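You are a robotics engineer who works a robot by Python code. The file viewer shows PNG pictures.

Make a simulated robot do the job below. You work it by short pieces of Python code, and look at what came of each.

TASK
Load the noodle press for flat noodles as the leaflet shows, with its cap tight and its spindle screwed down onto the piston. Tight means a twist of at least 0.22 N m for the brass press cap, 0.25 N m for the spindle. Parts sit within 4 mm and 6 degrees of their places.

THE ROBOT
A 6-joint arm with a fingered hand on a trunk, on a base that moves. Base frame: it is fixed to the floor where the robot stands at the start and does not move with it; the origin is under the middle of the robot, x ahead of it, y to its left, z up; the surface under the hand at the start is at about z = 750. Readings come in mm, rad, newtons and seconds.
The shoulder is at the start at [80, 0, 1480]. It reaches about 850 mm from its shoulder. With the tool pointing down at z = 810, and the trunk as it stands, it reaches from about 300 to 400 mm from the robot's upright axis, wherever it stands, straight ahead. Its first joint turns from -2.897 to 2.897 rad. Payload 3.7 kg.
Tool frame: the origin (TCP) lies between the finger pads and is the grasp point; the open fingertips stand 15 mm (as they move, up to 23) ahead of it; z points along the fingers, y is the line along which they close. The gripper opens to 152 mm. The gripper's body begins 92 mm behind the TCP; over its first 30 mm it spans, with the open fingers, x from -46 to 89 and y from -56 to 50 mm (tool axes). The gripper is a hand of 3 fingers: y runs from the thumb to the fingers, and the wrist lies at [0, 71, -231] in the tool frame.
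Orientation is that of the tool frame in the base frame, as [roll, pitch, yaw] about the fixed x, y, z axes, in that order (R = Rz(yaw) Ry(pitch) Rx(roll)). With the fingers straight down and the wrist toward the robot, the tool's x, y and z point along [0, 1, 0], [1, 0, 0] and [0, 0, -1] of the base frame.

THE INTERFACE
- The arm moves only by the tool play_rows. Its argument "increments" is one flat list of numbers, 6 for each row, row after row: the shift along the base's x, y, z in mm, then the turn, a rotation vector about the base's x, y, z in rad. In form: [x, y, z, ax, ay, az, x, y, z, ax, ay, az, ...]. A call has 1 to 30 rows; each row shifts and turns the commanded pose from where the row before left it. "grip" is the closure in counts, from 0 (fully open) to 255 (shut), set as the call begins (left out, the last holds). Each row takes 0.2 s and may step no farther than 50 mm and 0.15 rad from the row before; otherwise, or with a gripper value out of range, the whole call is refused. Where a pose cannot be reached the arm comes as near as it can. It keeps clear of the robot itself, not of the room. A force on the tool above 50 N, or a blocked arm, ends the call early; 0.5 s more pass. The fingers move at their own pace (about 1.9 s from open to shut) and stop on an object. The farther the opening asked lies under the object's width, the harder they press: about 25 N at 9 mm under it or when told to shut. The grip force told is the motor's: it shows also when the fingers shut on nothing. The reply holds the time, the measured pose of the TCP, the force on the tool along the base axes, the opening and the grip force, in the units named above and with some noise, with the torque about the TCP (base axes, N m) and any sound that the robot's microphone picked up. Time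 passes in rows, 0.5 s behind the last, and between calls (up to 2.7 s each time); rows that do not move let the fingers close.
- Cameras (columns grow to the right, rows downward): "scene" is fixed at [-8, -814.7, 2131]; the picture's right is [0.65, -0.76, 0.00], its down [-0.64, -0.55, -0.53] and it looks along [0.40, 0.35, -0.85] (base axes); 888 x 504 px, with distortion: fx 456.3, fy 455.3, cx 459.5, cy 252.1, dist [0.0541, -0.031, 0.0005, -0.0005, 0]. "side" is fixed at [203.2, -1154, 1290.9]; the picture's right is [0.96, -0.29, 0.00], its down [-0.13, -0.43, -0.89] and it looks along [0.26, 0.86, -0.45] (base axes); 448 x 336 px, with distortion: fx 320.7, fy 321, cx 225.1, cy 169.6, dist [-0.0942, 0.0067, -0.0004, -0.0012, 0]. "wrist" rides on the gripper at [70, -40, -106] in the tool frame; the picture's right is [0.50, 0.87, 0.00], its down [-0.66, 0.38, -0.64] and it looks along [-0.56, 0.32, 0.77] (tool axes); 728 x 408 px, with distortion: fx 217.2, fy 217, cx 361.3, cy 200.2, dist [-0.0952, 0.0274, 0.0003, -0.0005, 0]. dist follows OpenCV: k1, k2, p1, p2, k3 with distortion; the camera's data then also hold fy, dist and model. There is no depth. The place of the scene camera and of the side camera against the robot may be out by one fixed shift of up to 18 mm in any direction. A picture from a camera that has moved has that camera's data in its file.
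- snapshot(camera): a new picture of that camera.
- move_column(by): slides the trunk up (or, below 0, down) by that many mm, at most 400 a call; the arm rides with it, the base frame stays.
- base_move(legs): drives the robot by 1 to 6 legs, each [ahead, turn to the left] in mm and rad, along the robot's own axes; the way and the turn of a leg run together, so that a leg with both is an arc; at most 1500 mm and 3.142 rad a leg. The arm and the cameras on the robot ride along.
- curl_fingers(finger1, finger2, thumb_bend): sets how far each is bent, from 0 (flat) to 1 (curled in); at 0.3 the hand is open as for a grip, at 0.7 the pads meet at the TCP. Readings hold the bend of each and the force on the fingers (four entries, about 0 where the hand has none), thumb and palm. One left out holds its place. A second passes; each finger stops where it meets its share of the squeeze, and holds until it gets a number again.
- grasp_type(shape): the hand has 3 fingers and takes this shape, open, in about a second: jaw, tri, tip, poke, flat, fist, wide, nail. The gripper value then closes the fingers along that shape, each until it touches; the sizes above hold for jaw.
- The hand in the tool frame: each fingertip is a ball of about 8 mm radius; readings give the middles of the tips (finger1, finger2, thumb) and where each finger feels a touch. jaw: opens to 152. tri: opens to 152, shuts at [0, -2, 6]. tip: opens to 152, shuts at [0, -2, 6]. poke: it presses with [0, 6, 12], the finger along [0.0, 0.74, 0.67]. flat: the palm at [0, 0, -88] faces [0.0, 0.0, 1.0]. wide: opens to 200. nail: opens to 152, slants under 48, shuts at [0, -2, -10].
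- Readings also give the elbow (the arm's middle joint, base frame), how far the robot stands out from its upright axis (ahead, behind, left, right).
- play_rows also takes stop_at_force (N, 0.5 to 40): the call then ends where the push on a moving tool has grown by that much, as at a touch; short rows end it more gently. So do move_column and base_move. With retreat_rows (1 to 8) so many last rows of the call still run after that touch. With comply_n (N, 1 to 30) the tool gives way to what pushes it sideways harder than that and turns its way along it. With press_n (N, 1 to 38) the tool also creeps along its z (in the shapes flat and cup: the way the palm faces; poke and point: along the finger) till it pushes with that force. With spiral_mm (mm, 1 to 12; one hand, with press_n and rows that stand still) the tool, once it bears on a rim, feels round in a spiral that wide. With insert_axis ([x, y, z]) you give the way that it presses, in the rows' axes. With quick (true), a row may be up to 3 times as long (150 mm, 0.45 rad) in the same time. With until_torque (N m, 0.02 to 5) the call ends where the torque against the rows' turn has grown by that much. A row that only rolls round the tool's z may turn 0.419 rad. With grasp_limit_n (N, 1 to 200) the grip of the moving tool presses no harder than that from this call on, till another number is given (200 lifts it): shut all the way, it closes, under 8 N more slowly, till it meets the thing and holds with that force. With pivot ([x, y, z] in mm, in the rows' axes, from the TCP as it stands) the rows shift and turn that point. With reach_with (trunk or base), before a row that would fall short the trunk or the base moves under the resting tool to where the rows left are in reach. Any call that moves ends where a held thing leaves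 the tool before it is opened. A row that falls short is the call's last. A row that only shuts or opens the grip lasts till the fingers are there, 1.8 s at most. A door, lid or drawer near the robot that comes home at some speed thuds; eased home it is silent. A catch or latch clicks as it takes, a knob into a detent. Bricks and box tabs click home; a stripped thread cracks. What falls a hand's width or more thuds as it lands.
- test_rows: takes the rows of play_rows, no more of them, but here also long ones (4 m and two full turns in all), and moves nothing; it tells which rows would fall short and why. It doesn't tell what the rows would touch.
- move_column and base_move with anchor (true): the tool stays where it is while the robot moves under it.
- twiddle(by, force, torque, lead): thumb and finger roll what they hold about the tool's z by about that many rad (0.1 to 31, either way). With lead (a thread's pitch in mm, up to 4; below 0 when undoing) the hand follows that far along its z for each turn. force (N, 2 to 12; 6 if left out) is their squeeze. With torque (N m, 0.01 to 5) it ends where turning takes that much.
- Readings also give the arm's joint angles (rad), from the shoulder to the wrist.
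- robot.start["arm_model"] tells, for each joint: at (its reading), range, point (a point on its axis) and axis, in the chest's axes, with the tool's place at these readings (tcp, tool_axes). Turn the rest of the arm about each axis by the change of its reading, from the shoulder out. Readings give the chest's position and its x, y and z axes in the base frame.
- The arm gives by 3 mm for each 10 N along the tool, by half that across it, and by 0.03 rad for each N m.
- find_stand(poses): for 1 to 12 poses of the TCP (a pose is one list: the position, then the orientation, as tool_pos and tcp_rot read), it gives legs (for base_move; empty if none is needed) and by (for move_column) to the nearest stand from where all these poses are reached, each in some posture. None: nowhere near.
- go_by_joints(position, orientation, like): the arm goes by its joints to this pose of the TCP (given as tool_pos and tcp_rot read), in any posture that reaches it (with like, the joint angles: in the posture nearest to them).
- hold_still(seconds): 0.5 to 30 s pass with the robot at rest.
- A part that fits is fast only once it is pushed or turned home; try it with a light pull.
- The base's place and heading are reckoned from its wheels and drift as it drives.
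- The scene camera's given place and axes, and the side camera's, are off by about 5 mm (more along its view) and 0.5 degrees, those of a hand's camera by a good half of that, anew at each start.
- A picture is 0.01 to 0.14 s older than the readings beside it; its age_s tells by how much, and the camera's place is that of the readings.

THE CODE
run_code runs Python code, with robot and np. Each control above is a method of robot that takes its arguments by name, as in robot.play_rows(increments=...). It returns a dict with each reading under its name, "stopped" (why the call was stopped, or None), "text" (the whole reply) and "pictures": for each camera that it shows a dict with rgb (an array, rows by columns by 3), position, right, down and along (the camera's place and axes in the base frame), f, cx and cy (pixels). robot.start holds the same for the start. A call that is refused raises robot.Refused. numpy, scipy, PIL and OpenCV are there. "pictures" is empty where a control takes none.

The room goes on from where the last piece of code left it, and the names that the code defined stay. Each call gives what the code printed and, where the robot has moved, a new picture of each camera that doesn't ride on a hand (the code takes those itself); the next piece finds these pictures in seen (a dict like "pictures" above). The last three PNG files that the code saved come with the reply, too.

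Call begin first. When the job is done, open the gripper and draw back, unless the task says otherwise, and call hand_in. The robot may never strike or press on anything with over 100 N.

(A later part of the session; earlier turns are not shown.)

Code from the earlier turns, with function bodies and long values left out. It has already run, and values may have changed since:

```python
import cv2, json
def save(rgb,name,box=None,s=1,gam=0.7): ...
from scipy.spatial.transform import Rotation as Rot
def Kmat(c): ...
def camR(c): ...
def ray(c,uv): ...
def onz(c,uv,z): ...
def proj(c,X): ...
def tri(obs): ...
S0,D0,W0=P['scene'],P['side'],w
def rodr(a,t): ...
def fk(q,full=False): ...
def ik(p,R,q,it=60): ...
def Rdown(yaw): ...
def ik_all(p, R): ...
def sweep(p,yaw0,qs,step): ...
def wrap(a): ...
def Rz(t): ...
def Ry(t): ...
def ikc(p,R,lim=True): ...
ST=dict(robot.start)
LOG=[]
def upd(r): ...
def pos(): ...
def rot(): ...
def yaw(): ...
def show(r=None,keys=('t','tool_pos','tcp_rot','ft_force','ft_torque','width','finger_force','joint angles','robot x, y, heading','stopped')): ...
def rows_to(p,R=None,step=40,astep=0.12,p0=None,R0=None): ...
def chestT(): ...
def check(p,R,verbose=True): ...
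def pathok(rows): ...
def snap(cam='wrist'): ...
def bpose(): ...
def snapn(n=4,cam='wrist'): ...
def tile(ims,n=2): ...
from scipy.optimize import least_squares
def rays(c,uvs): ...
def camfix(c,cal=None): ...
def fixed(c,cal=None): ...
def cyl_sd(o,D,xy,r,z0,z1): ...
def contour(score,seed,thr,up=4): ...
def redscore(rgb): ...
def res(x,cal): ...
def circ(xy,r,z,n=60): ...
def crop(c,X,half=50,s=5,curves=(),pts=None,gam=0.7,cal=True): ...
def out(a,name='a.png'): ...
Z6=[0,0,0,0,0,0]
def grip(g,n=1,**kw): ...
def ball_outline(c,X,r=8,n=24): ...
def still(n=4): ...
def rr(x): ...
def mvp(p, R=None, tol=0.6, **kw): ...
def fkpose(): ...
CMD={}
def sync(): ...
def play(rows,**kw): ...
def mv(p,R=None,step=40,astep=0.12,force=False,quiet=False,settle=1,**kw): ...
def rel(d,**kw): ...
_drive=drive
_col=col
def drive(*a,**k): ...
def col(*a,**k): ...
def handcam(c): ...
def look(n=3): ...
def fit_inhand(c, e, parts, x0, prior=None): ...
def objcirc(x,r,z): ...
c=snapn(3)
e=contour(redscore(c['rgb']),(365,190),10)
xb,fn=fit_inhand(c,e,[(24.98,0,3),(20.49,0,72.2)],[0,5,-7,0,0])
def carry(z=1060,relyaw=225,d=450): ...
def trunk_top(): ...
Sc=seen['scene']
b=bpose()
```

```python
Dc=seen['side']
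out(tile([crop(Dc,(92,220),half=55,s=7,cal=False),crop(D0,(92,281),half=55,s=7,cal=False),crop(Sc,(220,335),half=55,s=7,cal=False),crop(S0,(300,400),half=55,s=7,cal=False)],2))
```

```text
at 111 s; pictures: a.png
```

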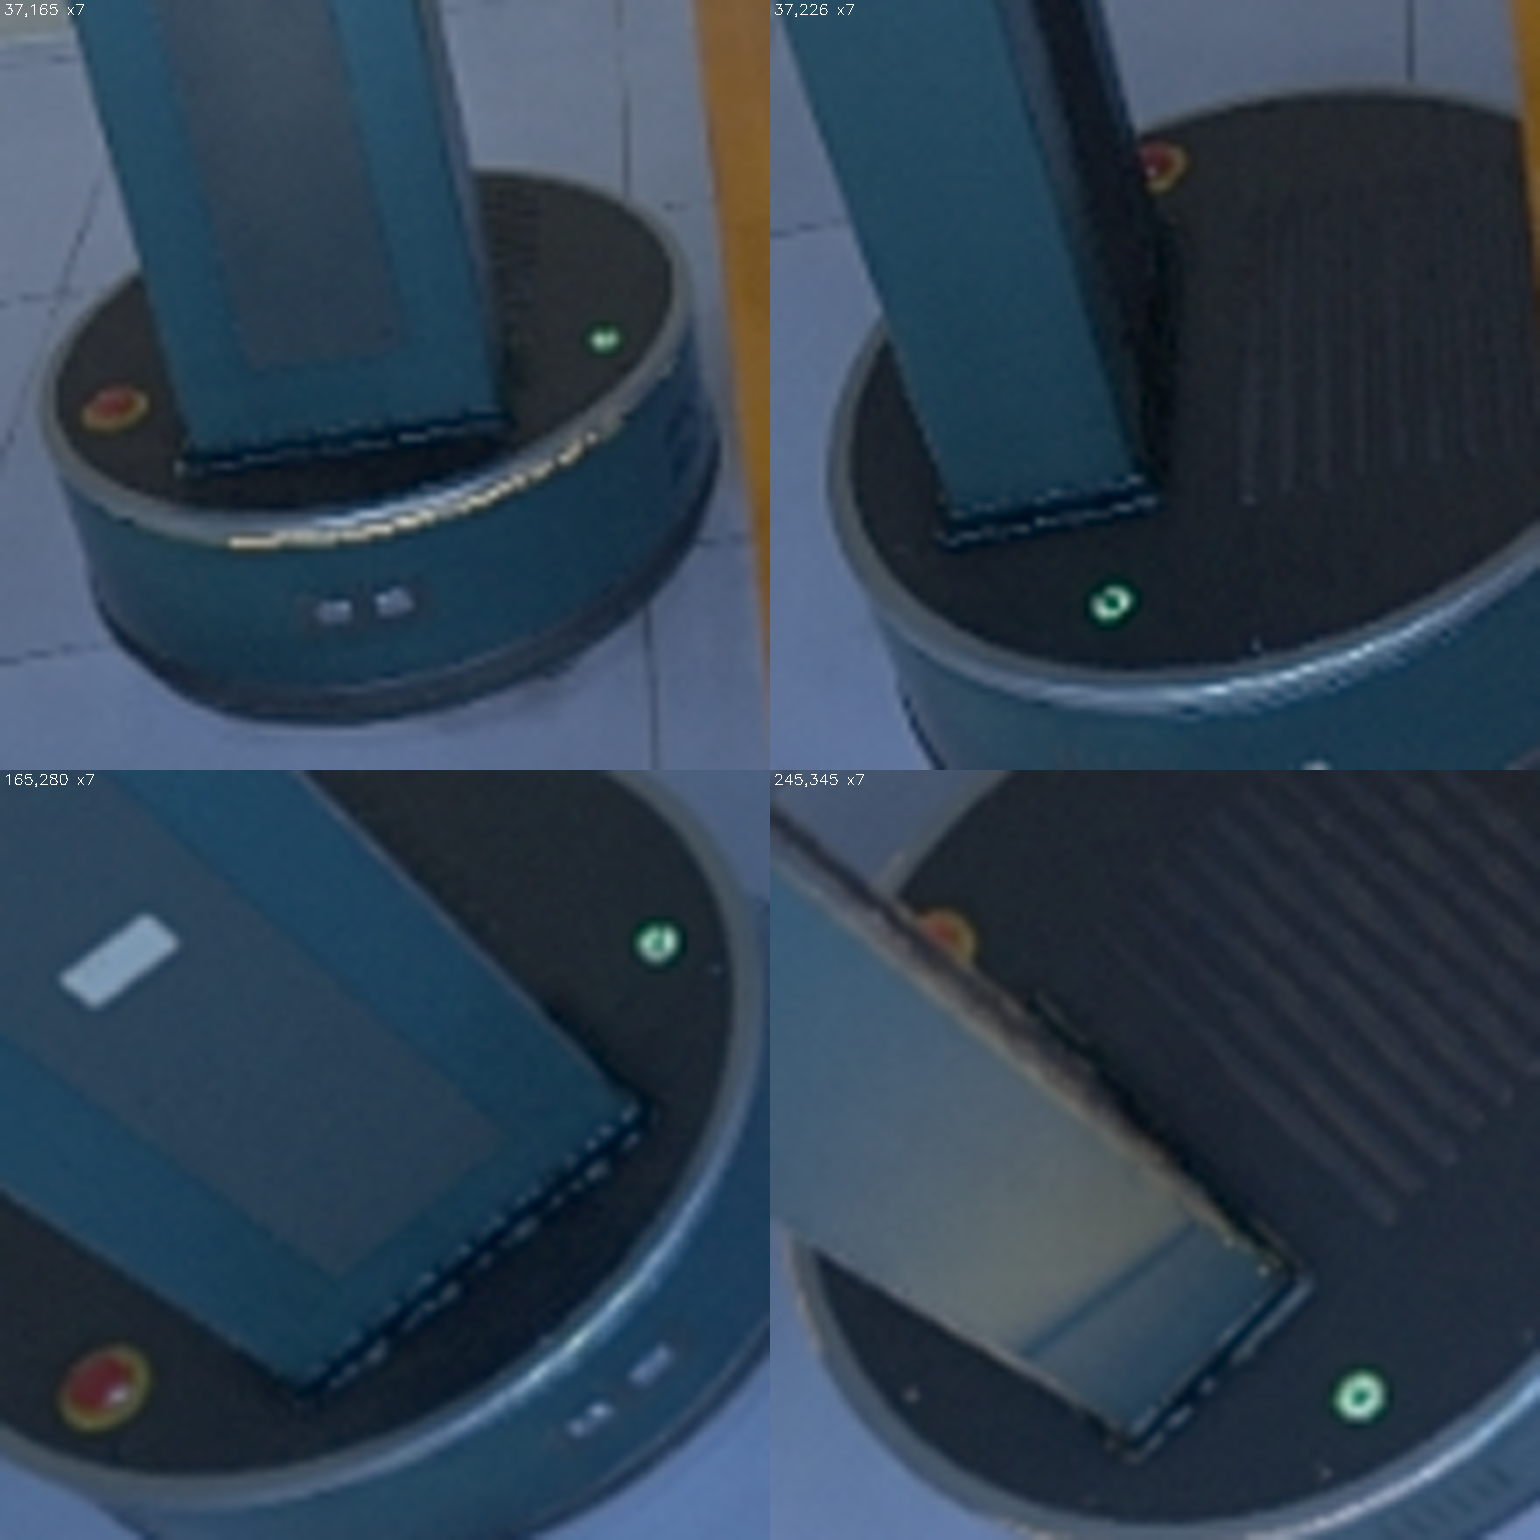

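```python
def px(x0,y0,s,X,Y): return (x0+(X+.5)/s-.5,y0+(Y+.5)/s-.5)
led1=tri([(Dc,px(37,165,7,604,339)),(Sc,px(165,280,7,657,943-770))]);btn1=tri([(Dc,px(37,165,7,114,409)),(Sc,px(165,280,7,104,1388-770))])
led0=tri([(D0,px(37,226,7,1110-770,603)),(S0,px(245,345,7,1359-770,1396-770))]);btn0=tri([(D0,px(37,226,7,1154-770,168)),(S0,px(245,345,7,936-770,946-770))])
print(led0,btn0,led1,btn1)
zz=240
L0=onz(S0,px(245,345,7,1359-770,1396-770),zz);B0=onz(S0,px(245,345,7,936-770,946-770),zz);L1_=onz(Sc,px(165,280,7,657,943-770),zz);B1=onz(Sc,px(165,280,7,104,1388-770),zz)
print(L0,B0,L1_,B1)
def rigid2(A,B):
    A=np.array(A)[:,:2];B=np.array(B)[:,:2];a=A-A.mean(0);b=B-B.mean(0)
    th=np.arctan2((a[:,0]*b[:,1]-a[:,1]*b[:,0]).sum(),(a*b).sum());t=B.mean(0)-Rz(th)[:2,:2]@A.mean(0);return np.r_[t,th]
print(rigid2([L0,B0],[L1_,B1]),rigid2([led0[0],btn0[0]],[led1[0],btn1[0]]),bpose())
```

```text
(array([ -74.453, -212.677,  268.716]), [3.6, 3.6]) (array([-71.776, 168.187, 265.926]), [4.5, 4.5]) (array([ 81.959, 442.825, 270.415]), [3.2, 3.2]) (array([-296.008,  447.21 ,  270.269]), [2.3, 2.3])
[ -72.081 -201.906  240.   ] [-68.377 183.517 240.   ] [ 86.627 464.381 240.   ] [-298.556  468.712  240.   ]
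[-115.044  536.79     1.569] [-128.935  518.233    1.566] [-72.9   555.3     1.521]
at 111 s; pictures: none, as the robot has not moved
```

```python
W=np.array([-123,526,1.567])
LEDr=np.array([-73,-208,258.]);BTNr=np.array([-70,174,258.])
def w2(p): return Rz(W[2])@p+[W[0],W[1],0]
def legs(L):
    global W
    b0=bpose();r=upd(robot.base_move(legs=[[float(a),float(b)] for a,b in L]));b1=bpose();sync()
    d=Rz(b0[2])[:2,:2].T@(b1[:2]-b0[:2]);dh=wrap(b1[2]-b0[2])
    Wc=W.copy()
    for a,t in L:
        Wc[:2]+=a*np.array([np.cos(Wc[2]+t/2),np.sin(Wc[2]+t/2)]);Wc[2]+=t
    Wo=np.r_[W[:2]+Rz(W[2])[:2,:2]@d,W[2]+dh]
    W=Wo if r['stopped'] else np.r_[(Wc[:2]+Wo[:2])/2,Wo[2]+wrap(Wc[2]-Wo[2])/2]
    print('legs',np.round(L,3).tolist(),'cmd',Wc,'odo',Wo,r['stopped'],'width',r['width']);return r
def wdrive(x,y,h=None,rev=False):
    dx,dy=x-W[0],y-W[1];d=np.hypot(dx,dy);L=[];hh=W[2]
    if d>5:
        a=np.arctan2(dy,dx)+(np.pi if rev else 0);t=wrap(a-hh)
        if abs(t)>0.01:L.append([0,t])
        L.append([-d if rev else d,0]);hh=a
    if h is not None and abs(wrap(h-hh))>0.01:L.append([0,wrap(h-hh)])
    if L: return legs(L)
def findmarks(c):
    a=cv2.GaussianBlur(c['rgb'].astype(np.float32),(0,0),1.2);res=[]
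    for X,sc,thr in ((LEDr,a[...,1]-np.maximum(a[...,0],0)*0.3-0.6*a[...,2],40),(BTNr,a[...,0]-a[...,2],8)):
        u=proj(c,w2(X))[0];x0,y0=int(u[0])-22,int(u[1])-22
        if x0<0 or y0<0 or y0+44>a.shape[0]+15: res.append(None);continue
        s=sc[y0:y0+44,x0:x0+44];m=s.max()
        n,lab=cv2.connectedComponents((s>max(thr,m*0.5) if X is LEDr else s>-2).astype(np.uint8))
        j,i=np.unravel_index(s.argmax(),s.shape);k=lab==lab[j,i]
        if m<thr or k.sum()>160: res.append(None);continue
        yy,xx=np.nonzero(k);res.append(np.array([xx.mean()+x0,yy.mean()+y0]))
    return res
def locate(apply=True):
    global W
    c=snap('scene');m=findmarks(c);print('marks',m)
    if m[0] is not None and m[1] is not None:
        A=[onz(c,u,258) for u in m];dd=np.linalg.norm(A[0]-A[1]);Wn=rigid2([LEDr,BTNr],A);print('W',W,'->',Wn,'dist',dd)
        if apply and abs(dd-382)<25: W=Wn
    return c
locate()
wdrive(-110,700)
wdrive(250,800)
c=locate()
```

```text
marks [None, array([179.444, 367.88 ])]
legs [[0.0, -0.071], [174.485, 0.0]] cmd [-110.     700.       1.496] odo [-109.872  697.485    1.491] None width 36.0
legs [[0.0, -1.219], [373.908, 0.0]] cmd [250.    800.      0.274] odo [238.064 820.396   0.323] None width 35.6
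marks [array([266.25 , 262.667]), None]
at 119 s; pictures: scene, side
```

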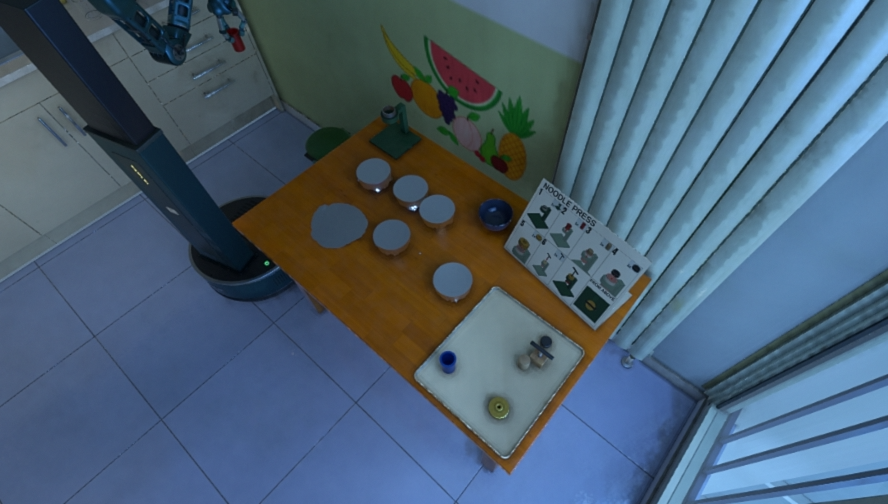

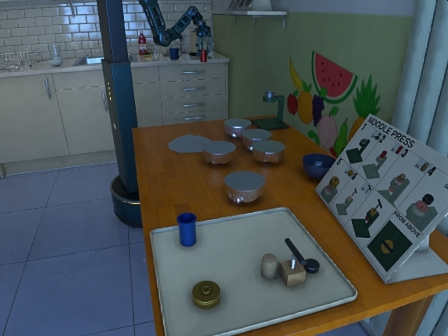

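```python
def tcp_chest():
    cc,A=chestT();q=A.T@(pos()-cc);return np.array([q[0],q[1],pos()[2]])
led=onz(c,(266.3,262.7),258);print(led,w2(LEDr))
bp=tri([(seen['scene'],(237,41)),(seen['side'],(203.5,56))]);print(bp,w2(tcp_chest()))
Wn=rigid2([LEDr,tcp_chest()],[led,bp[0]]);print(W,Wn)
W=Wn
wdrive(495,675,np.radians(-45))
c=snapn(3);save(c['rgb'],'a.png',None,2)
```

```text
[241.116 604.144 258.   ] [235.413 589.928 258.   ]
(array([ 684.15 ,  923.371, 1034.929]), [1.6, 1.6]) [ 674.714  942.113 1060.2  ]
[244.032 810.198   0.298] [254.149 818.716   0.247]
legs [[0.0, -0.785], [280.47, 0.0], [0.0, -0.247]] cmd [495.    675.     -0.785] odo [502.169 678.878  -0.711] stopped in leg 3: the robot was blocked (the scanner: something stands in the base's way); the commanded pose is now the measured one width 35.9
at 128 s; pictures: scene, side, a.png
```

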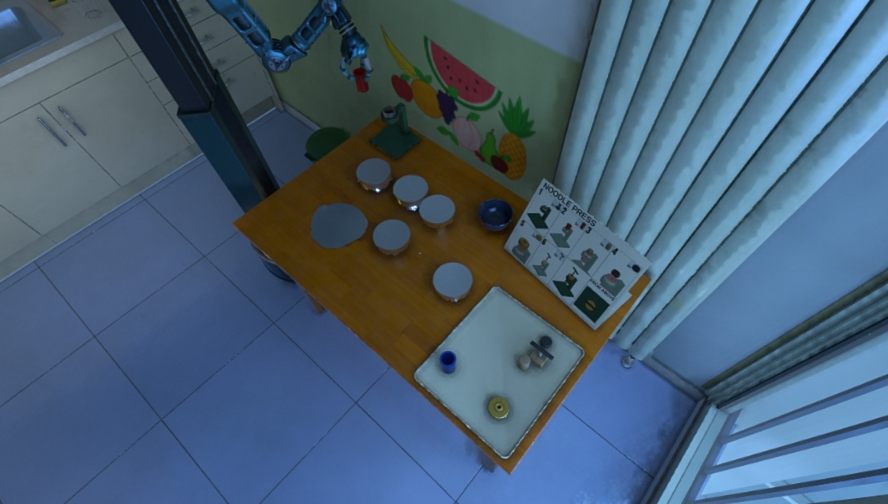

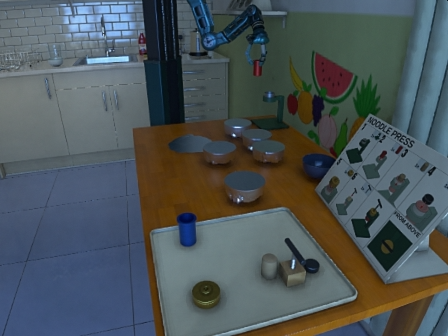

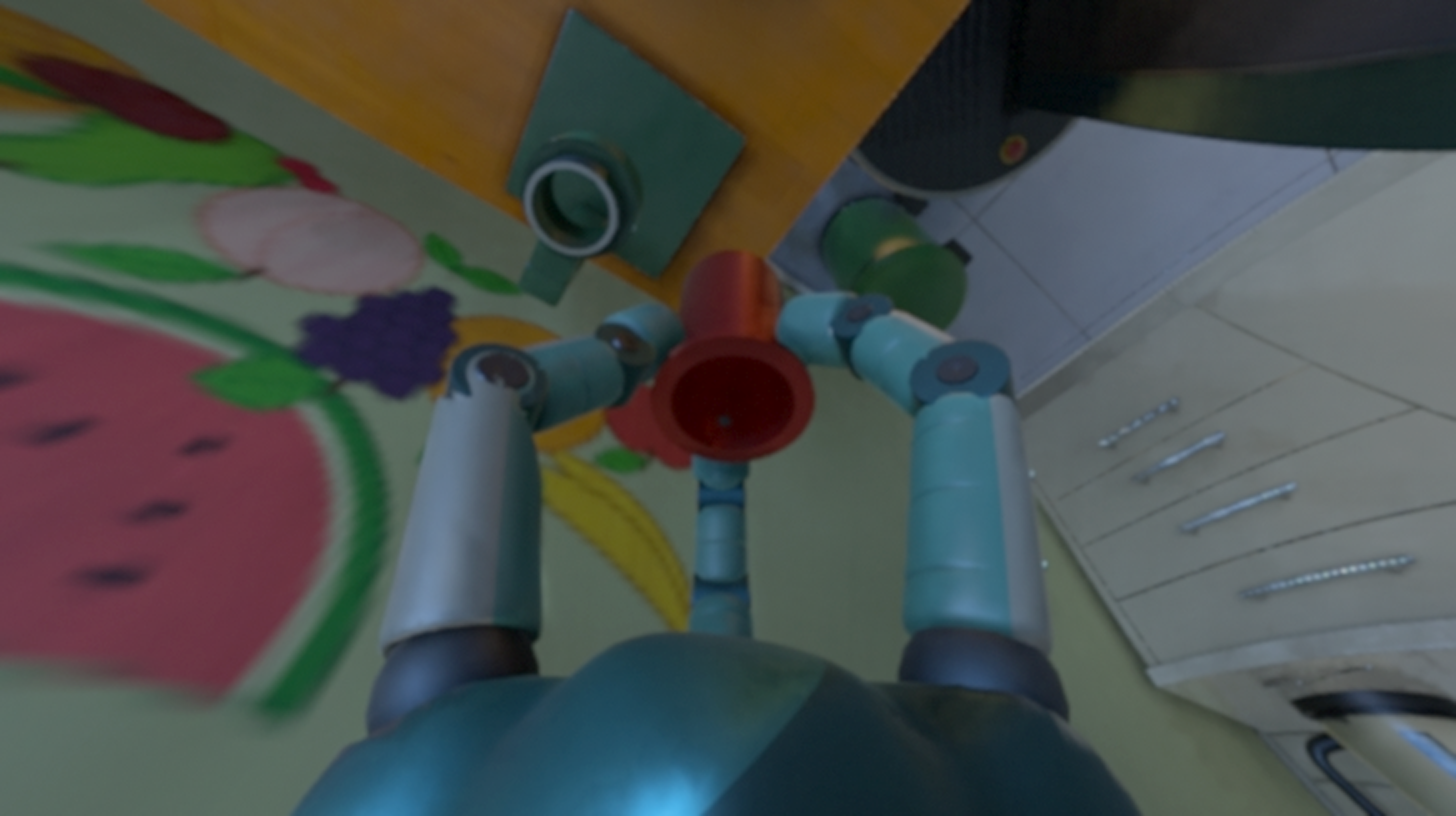

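```python
print([l['text'] for l in LOG[-1:]][0])
cc,A=chestT()
for n,uv,z in (('pedal',(455,102),30),('pedal2',(447,97),30),('bin foot',(430,99),0),('bin foot',(413,115),0),('base edge',(470,95),250),('ring',(286,103),920),('plate',(286,5),756),('plate',(372,69),756),('plate',(328,139),756),('plate',(253,94),756)):
    X=onz(fixed(c),uv,z);q=A.T@(X-cc);print(n,X,q[:2],np.hypot(*q[:2]),w2([q[0],q[1],z]))
out(tile([crop(c,(450,110),half=60,s=6),crop(c,(286,100),half=60,s=6)],2))
print(np.abs(seen['scene']['rgb'][120:170,300:355].astype(float)-S0['rgb'][120:170,300:355]).mean())
out(tile([crop(seen['scene'],(330,145),half=35,s=8,cal=False),crop(S0,(330,145),half=35,s=8,cal=False)],2),'b.png')
```

```text
t: 128.0
tool_pos: [900.9, 411.4, 1060.7]
tcp_rot: [-3.139, 0.0, -3.041]
ft_force: [-0.9, 0.9, 0.0]
ft_torque: [-0.03, -0.01, -0.02]
width: 35.9
finger_force: 12.2
shape: jaw
bend: [0.59, 0.59, 0.63]
finger forces: [10.3, 10.6, 0.0, 0.1, 9.4, 0.0]
fingertips: [[25.0, 14.1, 5.6], [-25.4, 15.2, 4.6], [0.3, -21.7, 6.2]]
touch: [[20.5, 11.6, 5.4], [-19.8, 13.4, 4.1], [-0.2, -17.0, 6.5]]
joint angles: [-0.157, 0.195, 0.0, 2.066, -0.56, -1.766, -2.452]
elbow: [699.7, 595.4, 1151.8]
trunk travel left (down, up): [-840.0, 0.0]
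robot x, y, heading: [553.3, 697.5, -0.684]
stands out: [505.0, 268.0, 304.0, 304.0]
chest position: [551.0, 696.1, 1478.1]
chest axes: [[0.7741, -0.633, -0.0001], [0.633, 0.7741, 0.0], [0.0001, -0.0001, 1.0]]
stops so far: 1
stopped in leg 3: the robot was blocked (the scanner: something stands in the base's way); the commanded pose is now the measured one
pedal [797.179 923.495  30.   ] [ 46.771 331.858] 335.1371656270469 [754.168 899.816  30.   ]
pedal2 [805.995 871.83   30.   ] [ 86.299 297.445] 309.7110808149515 [761.663 847.945  30.   ]
bin foot [866.183 822.1     0.   ] [164.373 297.047] 339.4929921400945 [820.563 796.696   0.   ]
bin foot [979.983 809.317   0.   ] [260.558 359.187] 443.74080770970966 [933.996 781.014   0.   ]
base edge [747.484 842.523 250.   ] [ 59.536 237.72 ] 245.06200330653257 [702.409 820.155 250.   ]
ring [934.536 334.293 920.   ] [525.975 -37.297] 527.295542532985 [876.378 307.383 920.   ]
plate [872.016 255.2   756.   ] [ 527.66  -138.097] 545.4323549575124 [811.876 229.903 756.   ]
plate [867.368 410.325 756.   ] [425.869 -20.957] 426.38393738868734 [811.187 385.09  756.   ]
plate [1019.857  415.326  756.   ] [540.745  79.439] 546.5484075055552 [963.747 386.199 756.   ]
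plate [1022.428  258.431  756.   ] [642.049 -40.385] 643.3178936666051 [962.315 229.297 756.   ]
3.118909090909091
at 128 s; pictures: a.png, b.png
```

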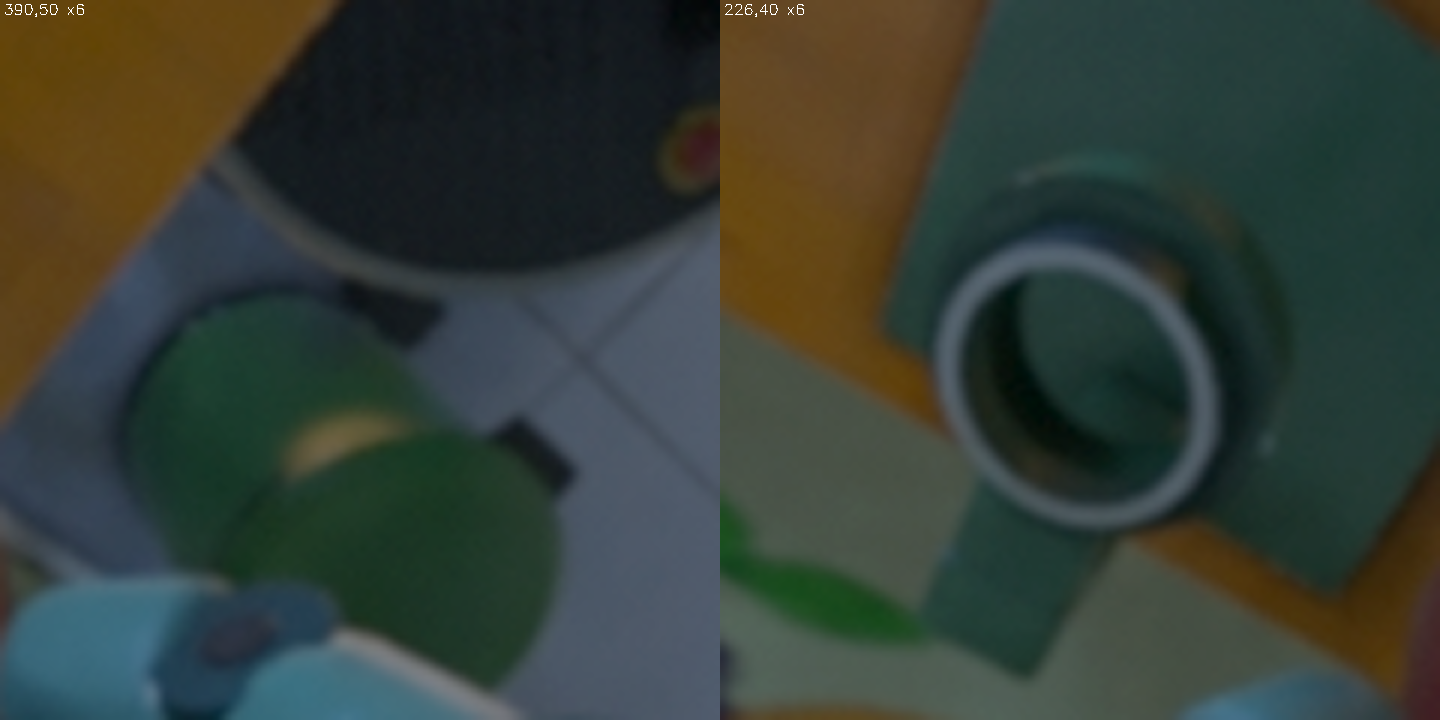

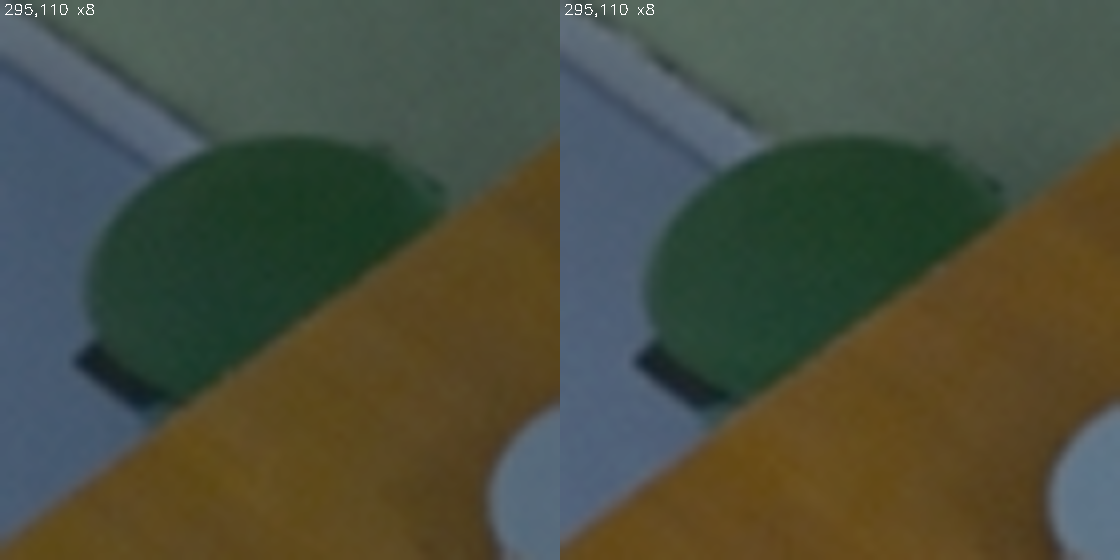

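```python
from scipy.ndimage import map_coordinates, gaussian_filter
def gray(c): return c['rgb'].astype(float).mean(2)
def edge_pts(c,xy,r,z,pol,win=3.0,img=None,mask=None,n=72,minc=1.5):
    # pol=+1: brighter inside the circle
    g=gaussian_filter(gray(c) if img is None else img,0.5);cc=fixed(c)
    P0=proj(cc,circ(xy,r,z,n+1)[:-1]);P1=proj(cc,circ(xy,r+1,z,n+1)[:-1]);T=np.roll(P0,-1,0)-np.roll(P0,1,0);N=np.c_[T[:,1],-T[:,0]];N/=np.linalg.norm(N,axis=1)[:,None];N*=np.sign((N*(P1-P0)).sum(1))[:,None]
    ts=np.arange(-win,win+.01,0.1);o=[]
    for p_,n_ in zip(P0,N):
        if not(3<p_[0]<724 and 3<p_[1]<404): continue
        if mask is not None and mask[int(p_[1]),int(p_[0])]: continue
        q=p_+ts[:,None]*n_;v=map_coordinates(g,[q[:,1],q[:,0]],order=3 if False else 1);d=-pol*gaussian_filter(np.gradient(v,0.1),5)
        k=d.argmax()
        if 2<k<len(ts)-3 and d[k]>minc:o.append(q[k])
    return np.array(o).reshape(-1,2)
def circ_res(c,e,xy,r,z):
    if len(e)==0: return np.zeros(0)
    o,Rc=camfix(c);D=rays(c,e)@Rc.T;return cyl_sd(o,D,xy,r,z,z)
def handmask(c,dil=4):
    a=c['rgb'].astype(float);m=((a[...,0]-a[...,1])>12)&((a[...,1]-a[...,2])<6)
    return cv2.dilate(m.astype(np.uint8),np.ones((2*dil+1,)*2,np.uint8))>0
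RING=np.array([934.5,334.3,920])
RV=[look()]
for (dx,dy,z,yw) in [(0,0,1040,185),(0,0,1040,140),(0,0,1040,210)]:
    R=Rdown(np.radians(yw));p=RING+[dx,dy,0]-R@np.array([50,-29,0]);p[2]=z
    mv(p,R,quiet=True,settle=2);RV.append(look())
out(tile([crop(v,RING,half=60,s=5) for v in RV],2))
```

```text
at 135 s; pictures: scene, side, a.png
```

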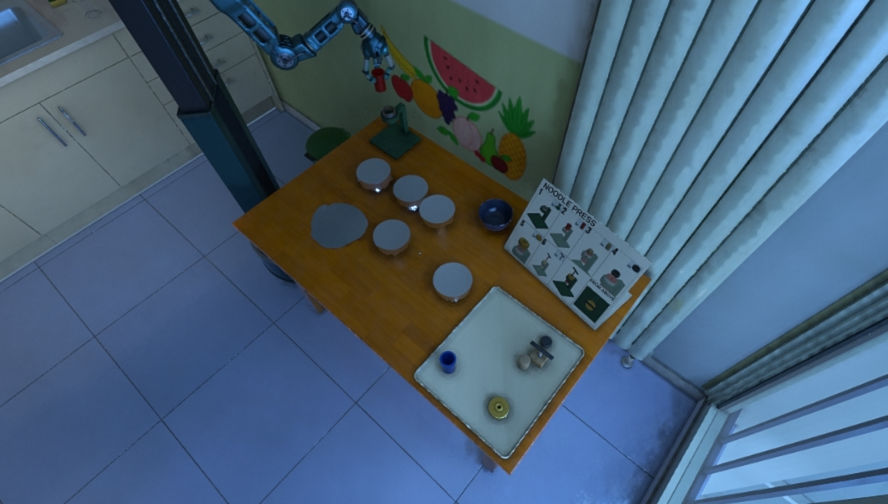

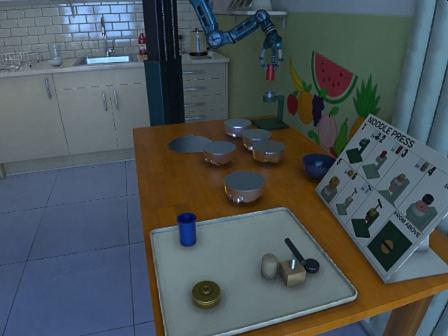

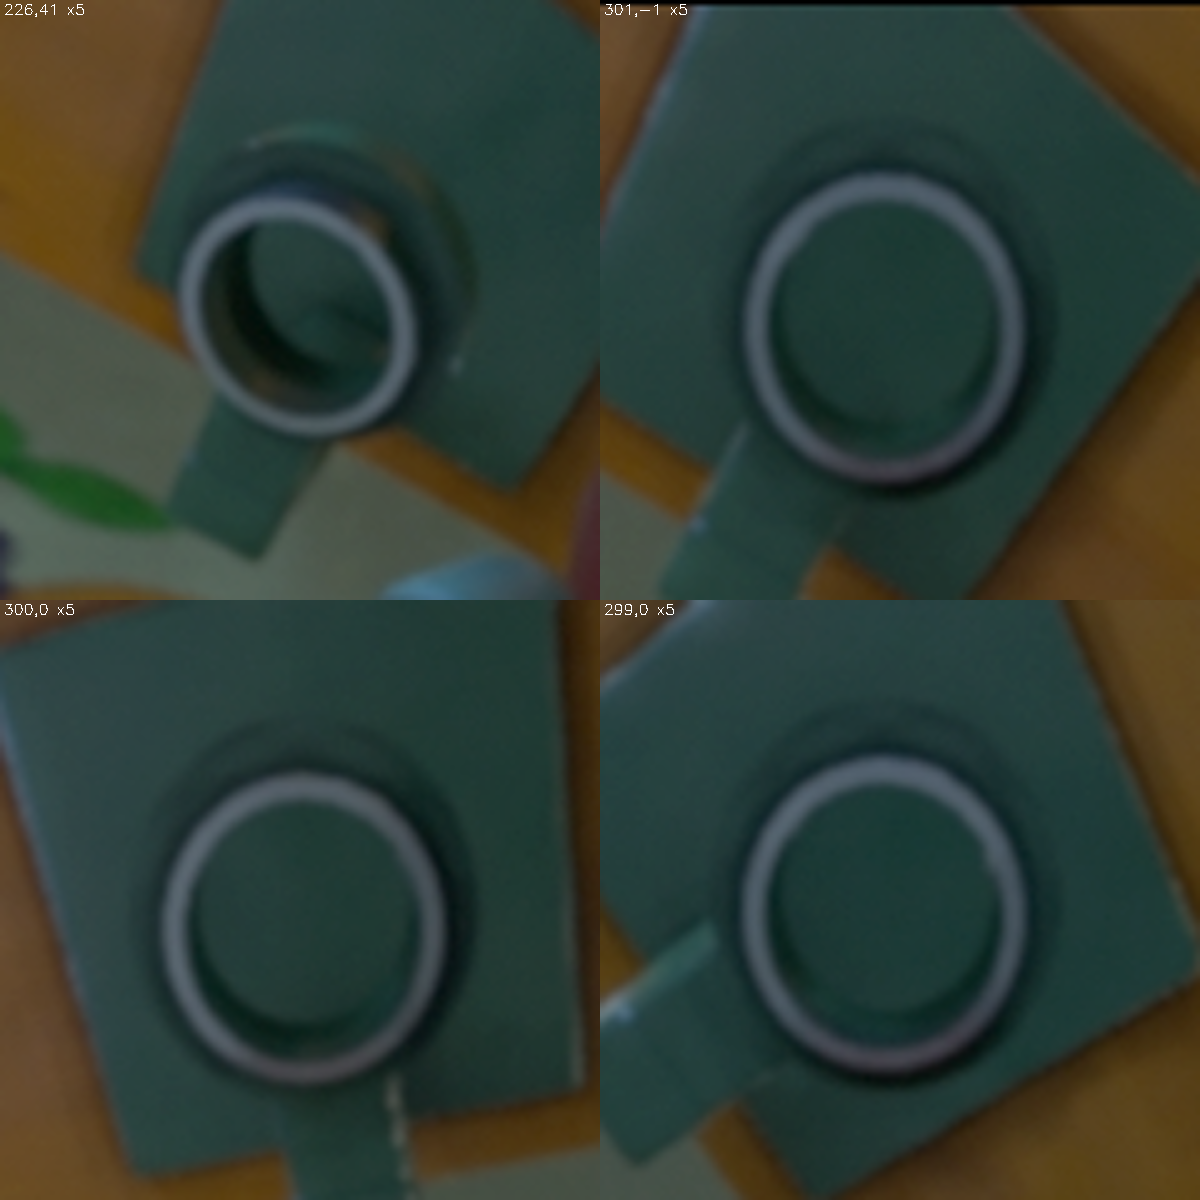

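```python
def rb(c): a=c['rgb'].astype(float);return a[...,0]+a[...,2]
def fit_rings(V,x0,specs,imgf=rb,wins=(6,2.5,2),fixz=None,fixr=False,maskf=None):
    # specs: list of (r,pol,dz)
    x=np.r_[x0,[s[0] for s in specs]].astype(float)
    for win in wins:
        EE=[[edge_pts(v,x[:2],x[3+i],x[2]+s[2],s[1],win,imgf(v),None if maskf is None else maskf(v)) for i,s in enumerate(specs)] for v in V]
        def rs(y):
            r=[circ_res(v,e,y[:2],y[3+i],y[2]+specs[i][2]) for v,es in zip(V,EE) for i,e in enumerate(es)]
            if fixz is not None: r.append([(y[2]-fixz)*30])
            if fixr: r.append((y[3:]-[s[0] for s in specs])*30)
            return np.concatenate(r)
        f=least_squares(rs,x,loss='soft_l1',f_scale=0.3);x=f.x
    return x,np.median(np.abs(f.fun)),EE
x,sd,EE=fit_rings(RV,RING,[(25.5,1,0),(21.5,-1,0)]);print(x,sd)
for v in RV: print(fit_rings([v],x[:3],[(x[3],1,0),(x[4],-1,0)],fixz=x[2],wins=(2.5,))[0])
RING=x[:3].copy();RO,RI=x[3:]
out(tile([crop(v,RING,half=70,s=5,curves=[circ(RING,RO,RING[2]),circ(RING,RI,RING[2])]) for v in RV],2))
```

```text
[940.02  334.468 918.951  25.947  21.954] 0.44678366733232266
[939.845 334.594 918.951  26.032  21.823]
[941.007 334.584 918.951  25.825  22.063]
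[940.122 333.491 918.951  25.879  22.146]
[939.352 335.068 918.951  25.845  22.096]
at 135 s; pictures: a.png
```

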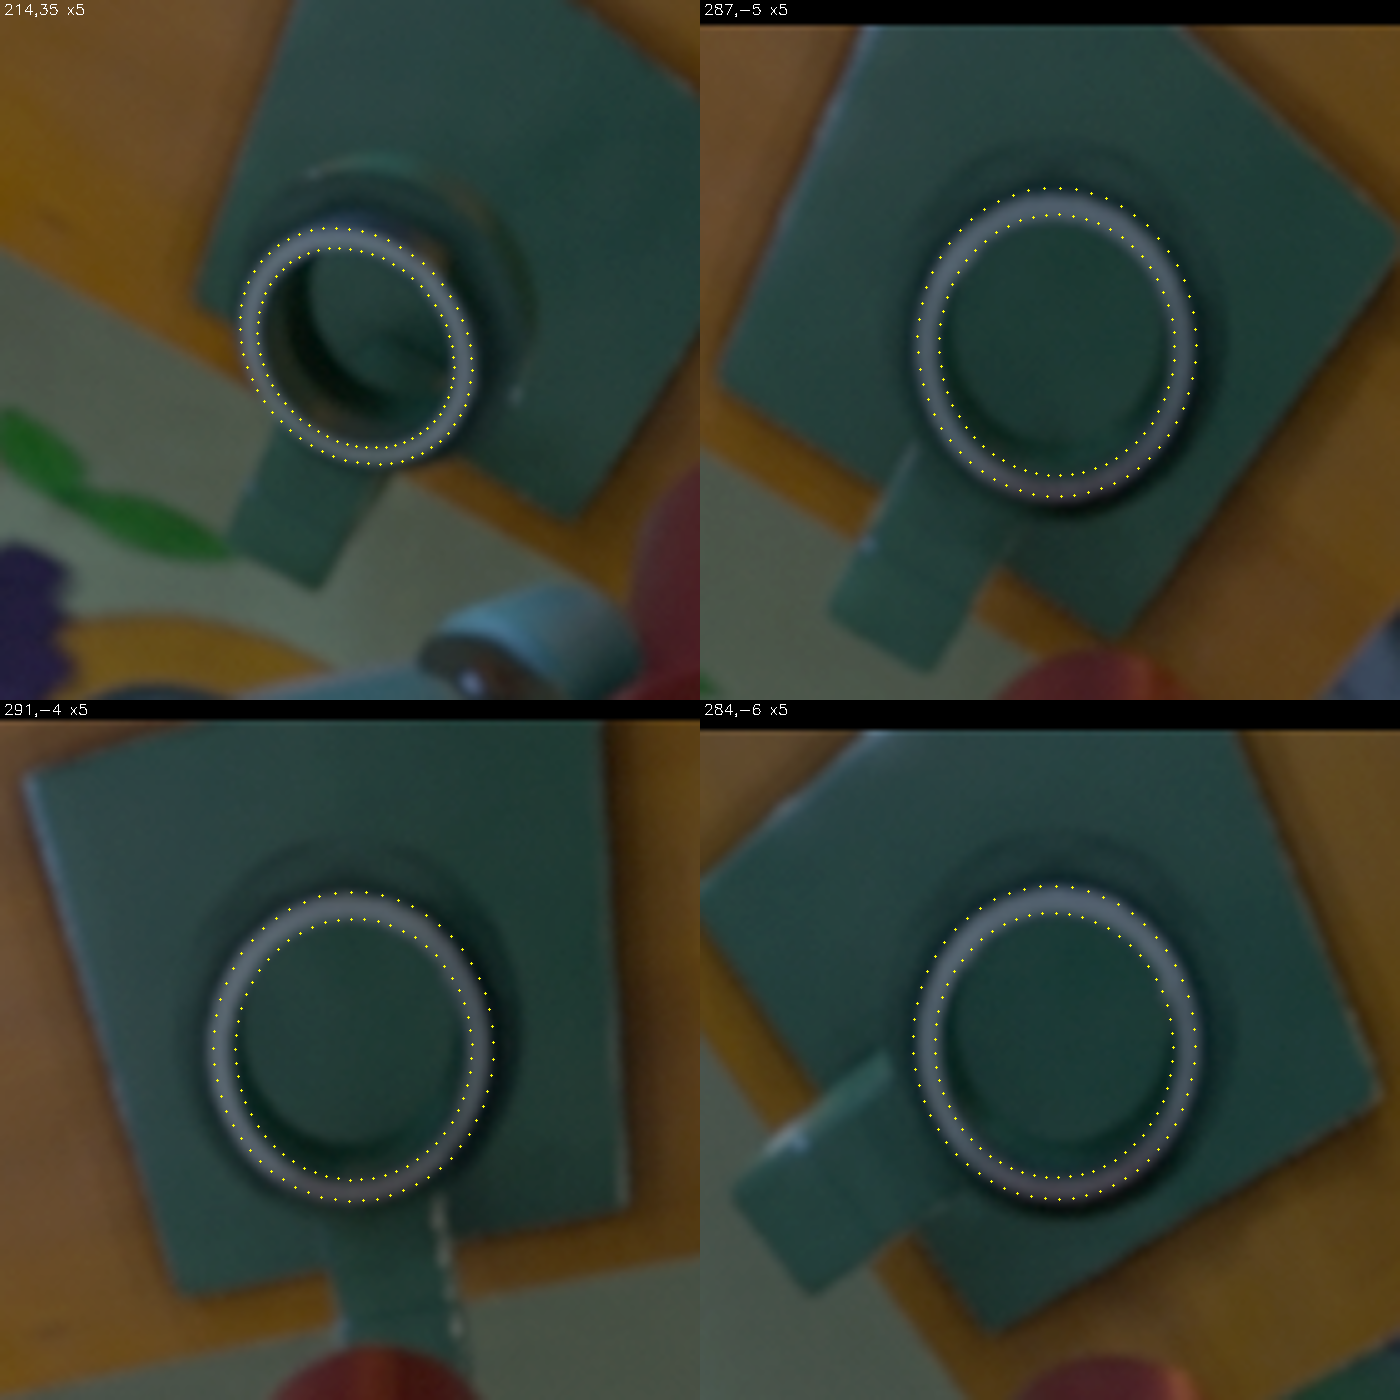

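```python
print(tri([(fixed(RV[0]),px(214,35,5,228,540)),(fixed(RV[1]),px(287,-5,5,128,612)),(fixed(RV[3]),px(284,-6,5,31,490))]))
print(tri([(fixed(RV[0]),px(214,35,5,317,592)),(fixed(RV[1]),px(287,-5,5,225,675)),(fixed(RV[3]),px(284,-6,5,112,597))]))
c=snapn(3);e=contour(redscore(c['rgb']),(365,190),8)
xb2,fn=fit_inhand(c,e,[(24.98,0,3),(20.49,0,72.2)],xb);print(xb2,objcirc(xb2,0,72.2)[0])
R=Rdown(np.radians(205));BB=objcirc(xb,0,72.2)[0]
mv(RING+[0,0,30]-R@BB,R,step=20,settle=2);c1=look()
mv(RING+[0,0,8]-R@BB,R,step=8,settle=2,stop_at_force=4);c2=look()
ims=[]
for v in (c1,c2):
    ims.append(crop(v,RING,half=60,s=6,curves=[circ(RING,RO,RING[2]),circ(RING,RI,RING[2]),objcirc(xb,20.5,72.2)@v['tR'].T+v['tp']]))
out(tile(ims,2))
```

```text
(array([1017.145,  323.112,  895.564]), [0.3, 0.9, 0.7])
(array([1015.574,  349.939,  899.199]), [0.3, 1.5, 1.2])
[-2.597  5.122 -6.766 -0.009  0.025] [-0.782  5.749 65.409]
t=136.6 | tool_pos=[941.8, 331.8, 1013.1] | tcp_rot=[3.14, 0.003, -2.702] | ft_force=[0.4, 0.3, -0.4] | ft_torque=[0.03, 0.02, 0.01] | width=35.9 | finger_force=11.8 | joint angles=[0.016, 0.312, 0.0, 1.696, -0.276, -1.367, -2.744] | robot x, y, heading=[553.3, 697.5, -0.684] | stopped=None
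t=138.4 | tool_pos=[940.0, 330.4, 991.9] | tcp_rot=[3.14, 0.003, -2.702] | ft_force=[-0.2, 0.2, -0.7] | ft_torque=[-0.03, 0.01, -0.03] | width=35.9 | finger_force=11.7 | joint angles=[0.017, 0.295, 0.0, 1.635, -0.279, -1.292, -2.724] | robot x, y, heading=[553.3, 697.5, -0.684] | stopped=None
at 138 s; pictures: scene, side, a.png
```

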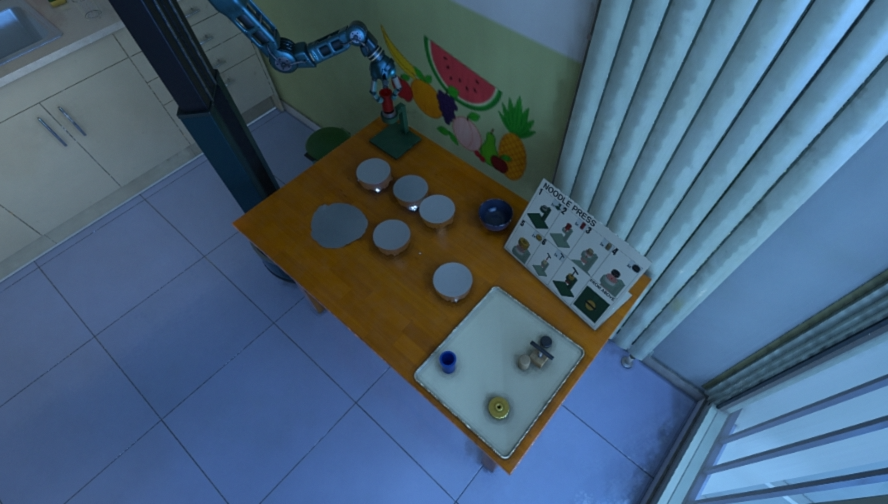

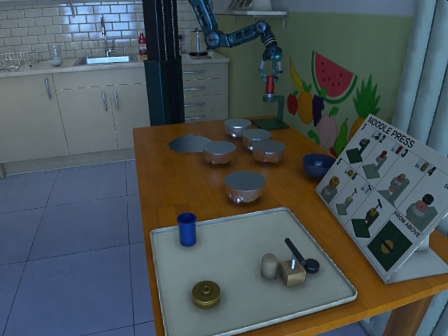

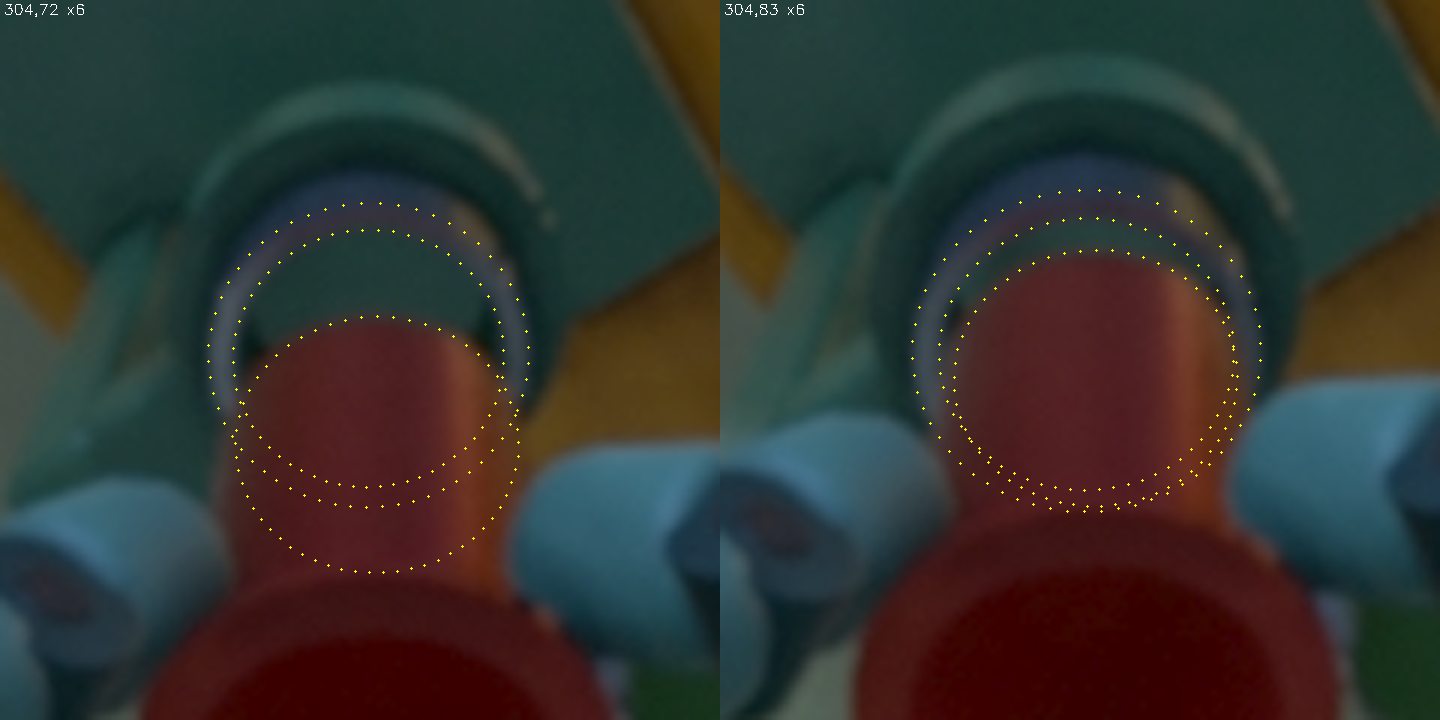

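```python
x,sd,EE=fit_rings([c2],RING,[(RO,1,0),(RI,-1,0)],fixz=RING[2],fixr=True,wins=(2,),maskf=handmask)
bot=c2['tp']+c2['tR']@BB;print(x,bot,CMD['p']-c2['tp'])
d=np.r_[(0.5*(x[:2]+RING[:2])-bot[:2]),0];print(d)
rel(d)
r=rel([0,0,-25],step=4,stop_at_force=4)
if not r['stopped']: r=mv([*CMD['p'][:2],RING[2]+17],step=5,stop_at_force=4)
c=look();out(crop(c,RING,half=80,s=5))
```

```text
[939.701 334.386 918.951  25.946  21.955] [939.252 335.46  925.83 ] [ 0.885 -0.82   1.132]
[ 0.608 -1.033  0.   ]
t=139.3 | tool_pos=[942.4, 330.0, 991.5] | tcp_rot=[3.14, 0.003, -2.702] | ft_force=[0.2, 0.3, -0.5] | ft_torque=[0.03, -0.01, 0.01] | width=35.9 | finger_force=12.2 | joint angles=[0.017, 0.3, 0.0, 1.632, -0.279, -1.292, -2.724] | robot x, y, heading=[553.3, 697.5, -0.684] | stopped=None
t=140.8 | tool_pos=[940.7, 328.6, 981.1] | tcp_rot=[3.138, 0.003, -2.702] | ft_force=[-0.1, 0.8, -1.1] | ft_torque=[0.01, 0.05, 0.03] | width=35.9 | finger_force=12.5 | joint angles=[0.021, 0.295, 0.0, 1.599, -0.279, -1.255, -2.717] | robot x, y, heading=[553.3, 697.5, -0.684] | stopped=stopped in row 5: the force on the tool changed by as much as was asked; the commanded pose now lies on the row's line, as far along as the tool got
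at 141 s; pictures: scene, side, a.png
```

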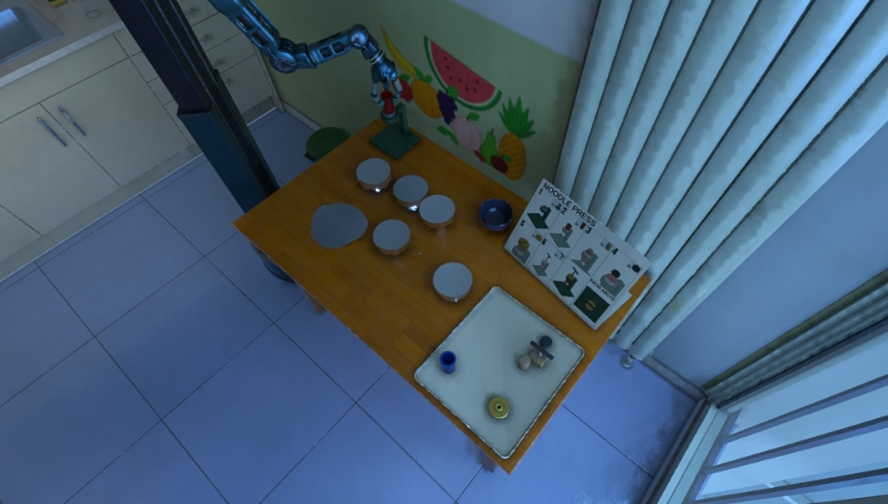

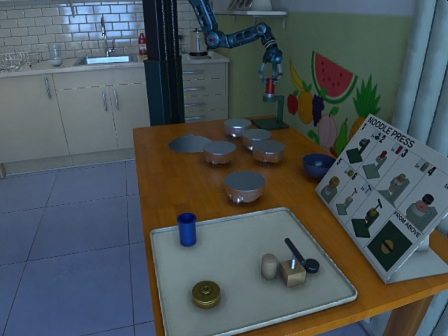

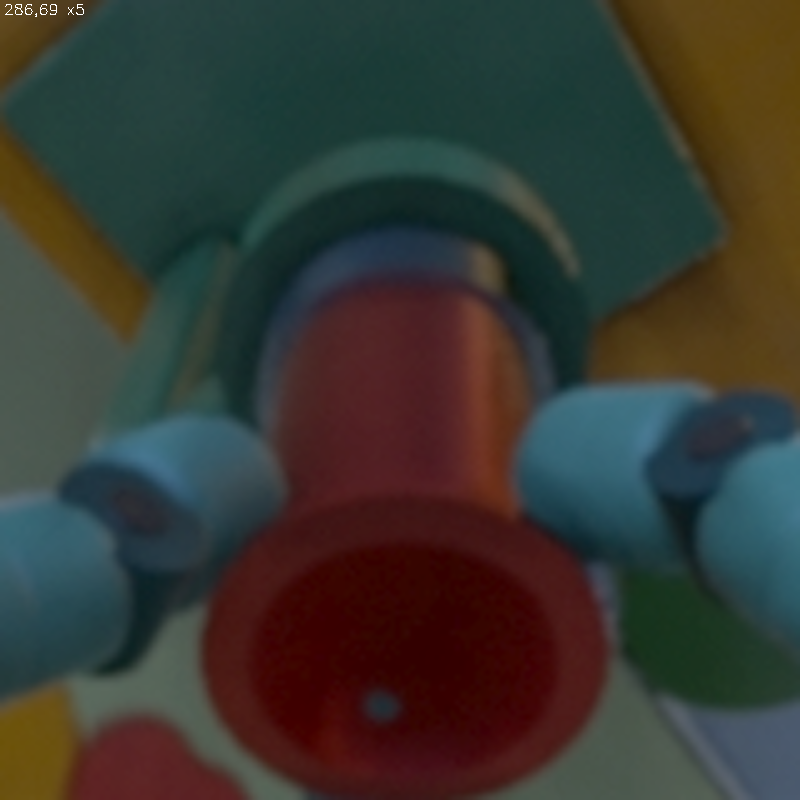

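```python
def meanF(s=0.6):
    r=upd(robot.hold_still(seconds=s));return np.array(r.get('mean force',r['ft_force']))
e=contour(redscore(c['rgb']),(365,190),8)
xb2,fn=fit_inhand(c,e,[(24.98,0,3),(20.49,0,72.2)],xb);print(xb2,objcirc(xb2,0,72.2)[0],meanF(1))
play([[-0.3,1.0,0,0,0,0],Z6]);print(meanF())
for k in range(3):
    r=rel([0,0,-4],step=2,stop_at_force=4);print(meanF())
    if r['stopped']:break
c=look();out(crop(c,RING,half=80,s=5))
```

```text
[-2.192  5.266 -7.218  0.011  0.031] [ 0.079  4.494 64.942] [-0.51  0.13 -0.56]
[ 0.06 -0.07 -0.88]
t=144.4 | tool_pos=[941.3, 330.3, 977.8] | tcp_rot=[3.14, 0.003, -2.702] | ft_force=[-0.2, -0.1, -1.1] | ft_torque=[0.02, -0.05, -0.02] | width=36.1 | finger_force=12.0 | joint angles=[0.019, 0.29, 0.0, 1.59, -0.283, -1.243, -2.71] | robot x, y, heading=[553.3, 697.5, -0.684] | stopped=None
[-0.13 -0.27 -0.54]
t=146.1 | tool_pos=[940.3, 330.3, 973.8] | tcp_rot=[3.14, 0.003, -2.702] | ft_force=[0.1, -0.2, -1.3] | ft_torque=[0.01, 0.0, -0.01] | width=36.1 | finger_force=12.0 | joint angles=[0.019, 0.286, 0.0, 1.581, -0.284, -1.229, -2.707] | robot x, y, heading=[553.3, 697.5, -0.684] | stopped=None
[-0.14 -0.15 -0.76]
t=147.8 | tool_pos=[940.7, 330.5, 970.3] | tcp_rot=[3.14, 0.003, -2.702] | ft_force=[-1.3, -0.3, -1.5] | ft_torque=[-0.01, 0.02, 0.0] | width=36.2 | finger_force=12.4 | joint angles=[0.017, 0.284, 0.0, 1.569, -0.288, -1.218, -2.702] | robot x, y, heading=[553.3, 697.5, -0.684] | stopped=None
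[-0.6  -0.51 -0.66]
at 148 s; pictures: scene, side, a.png
```

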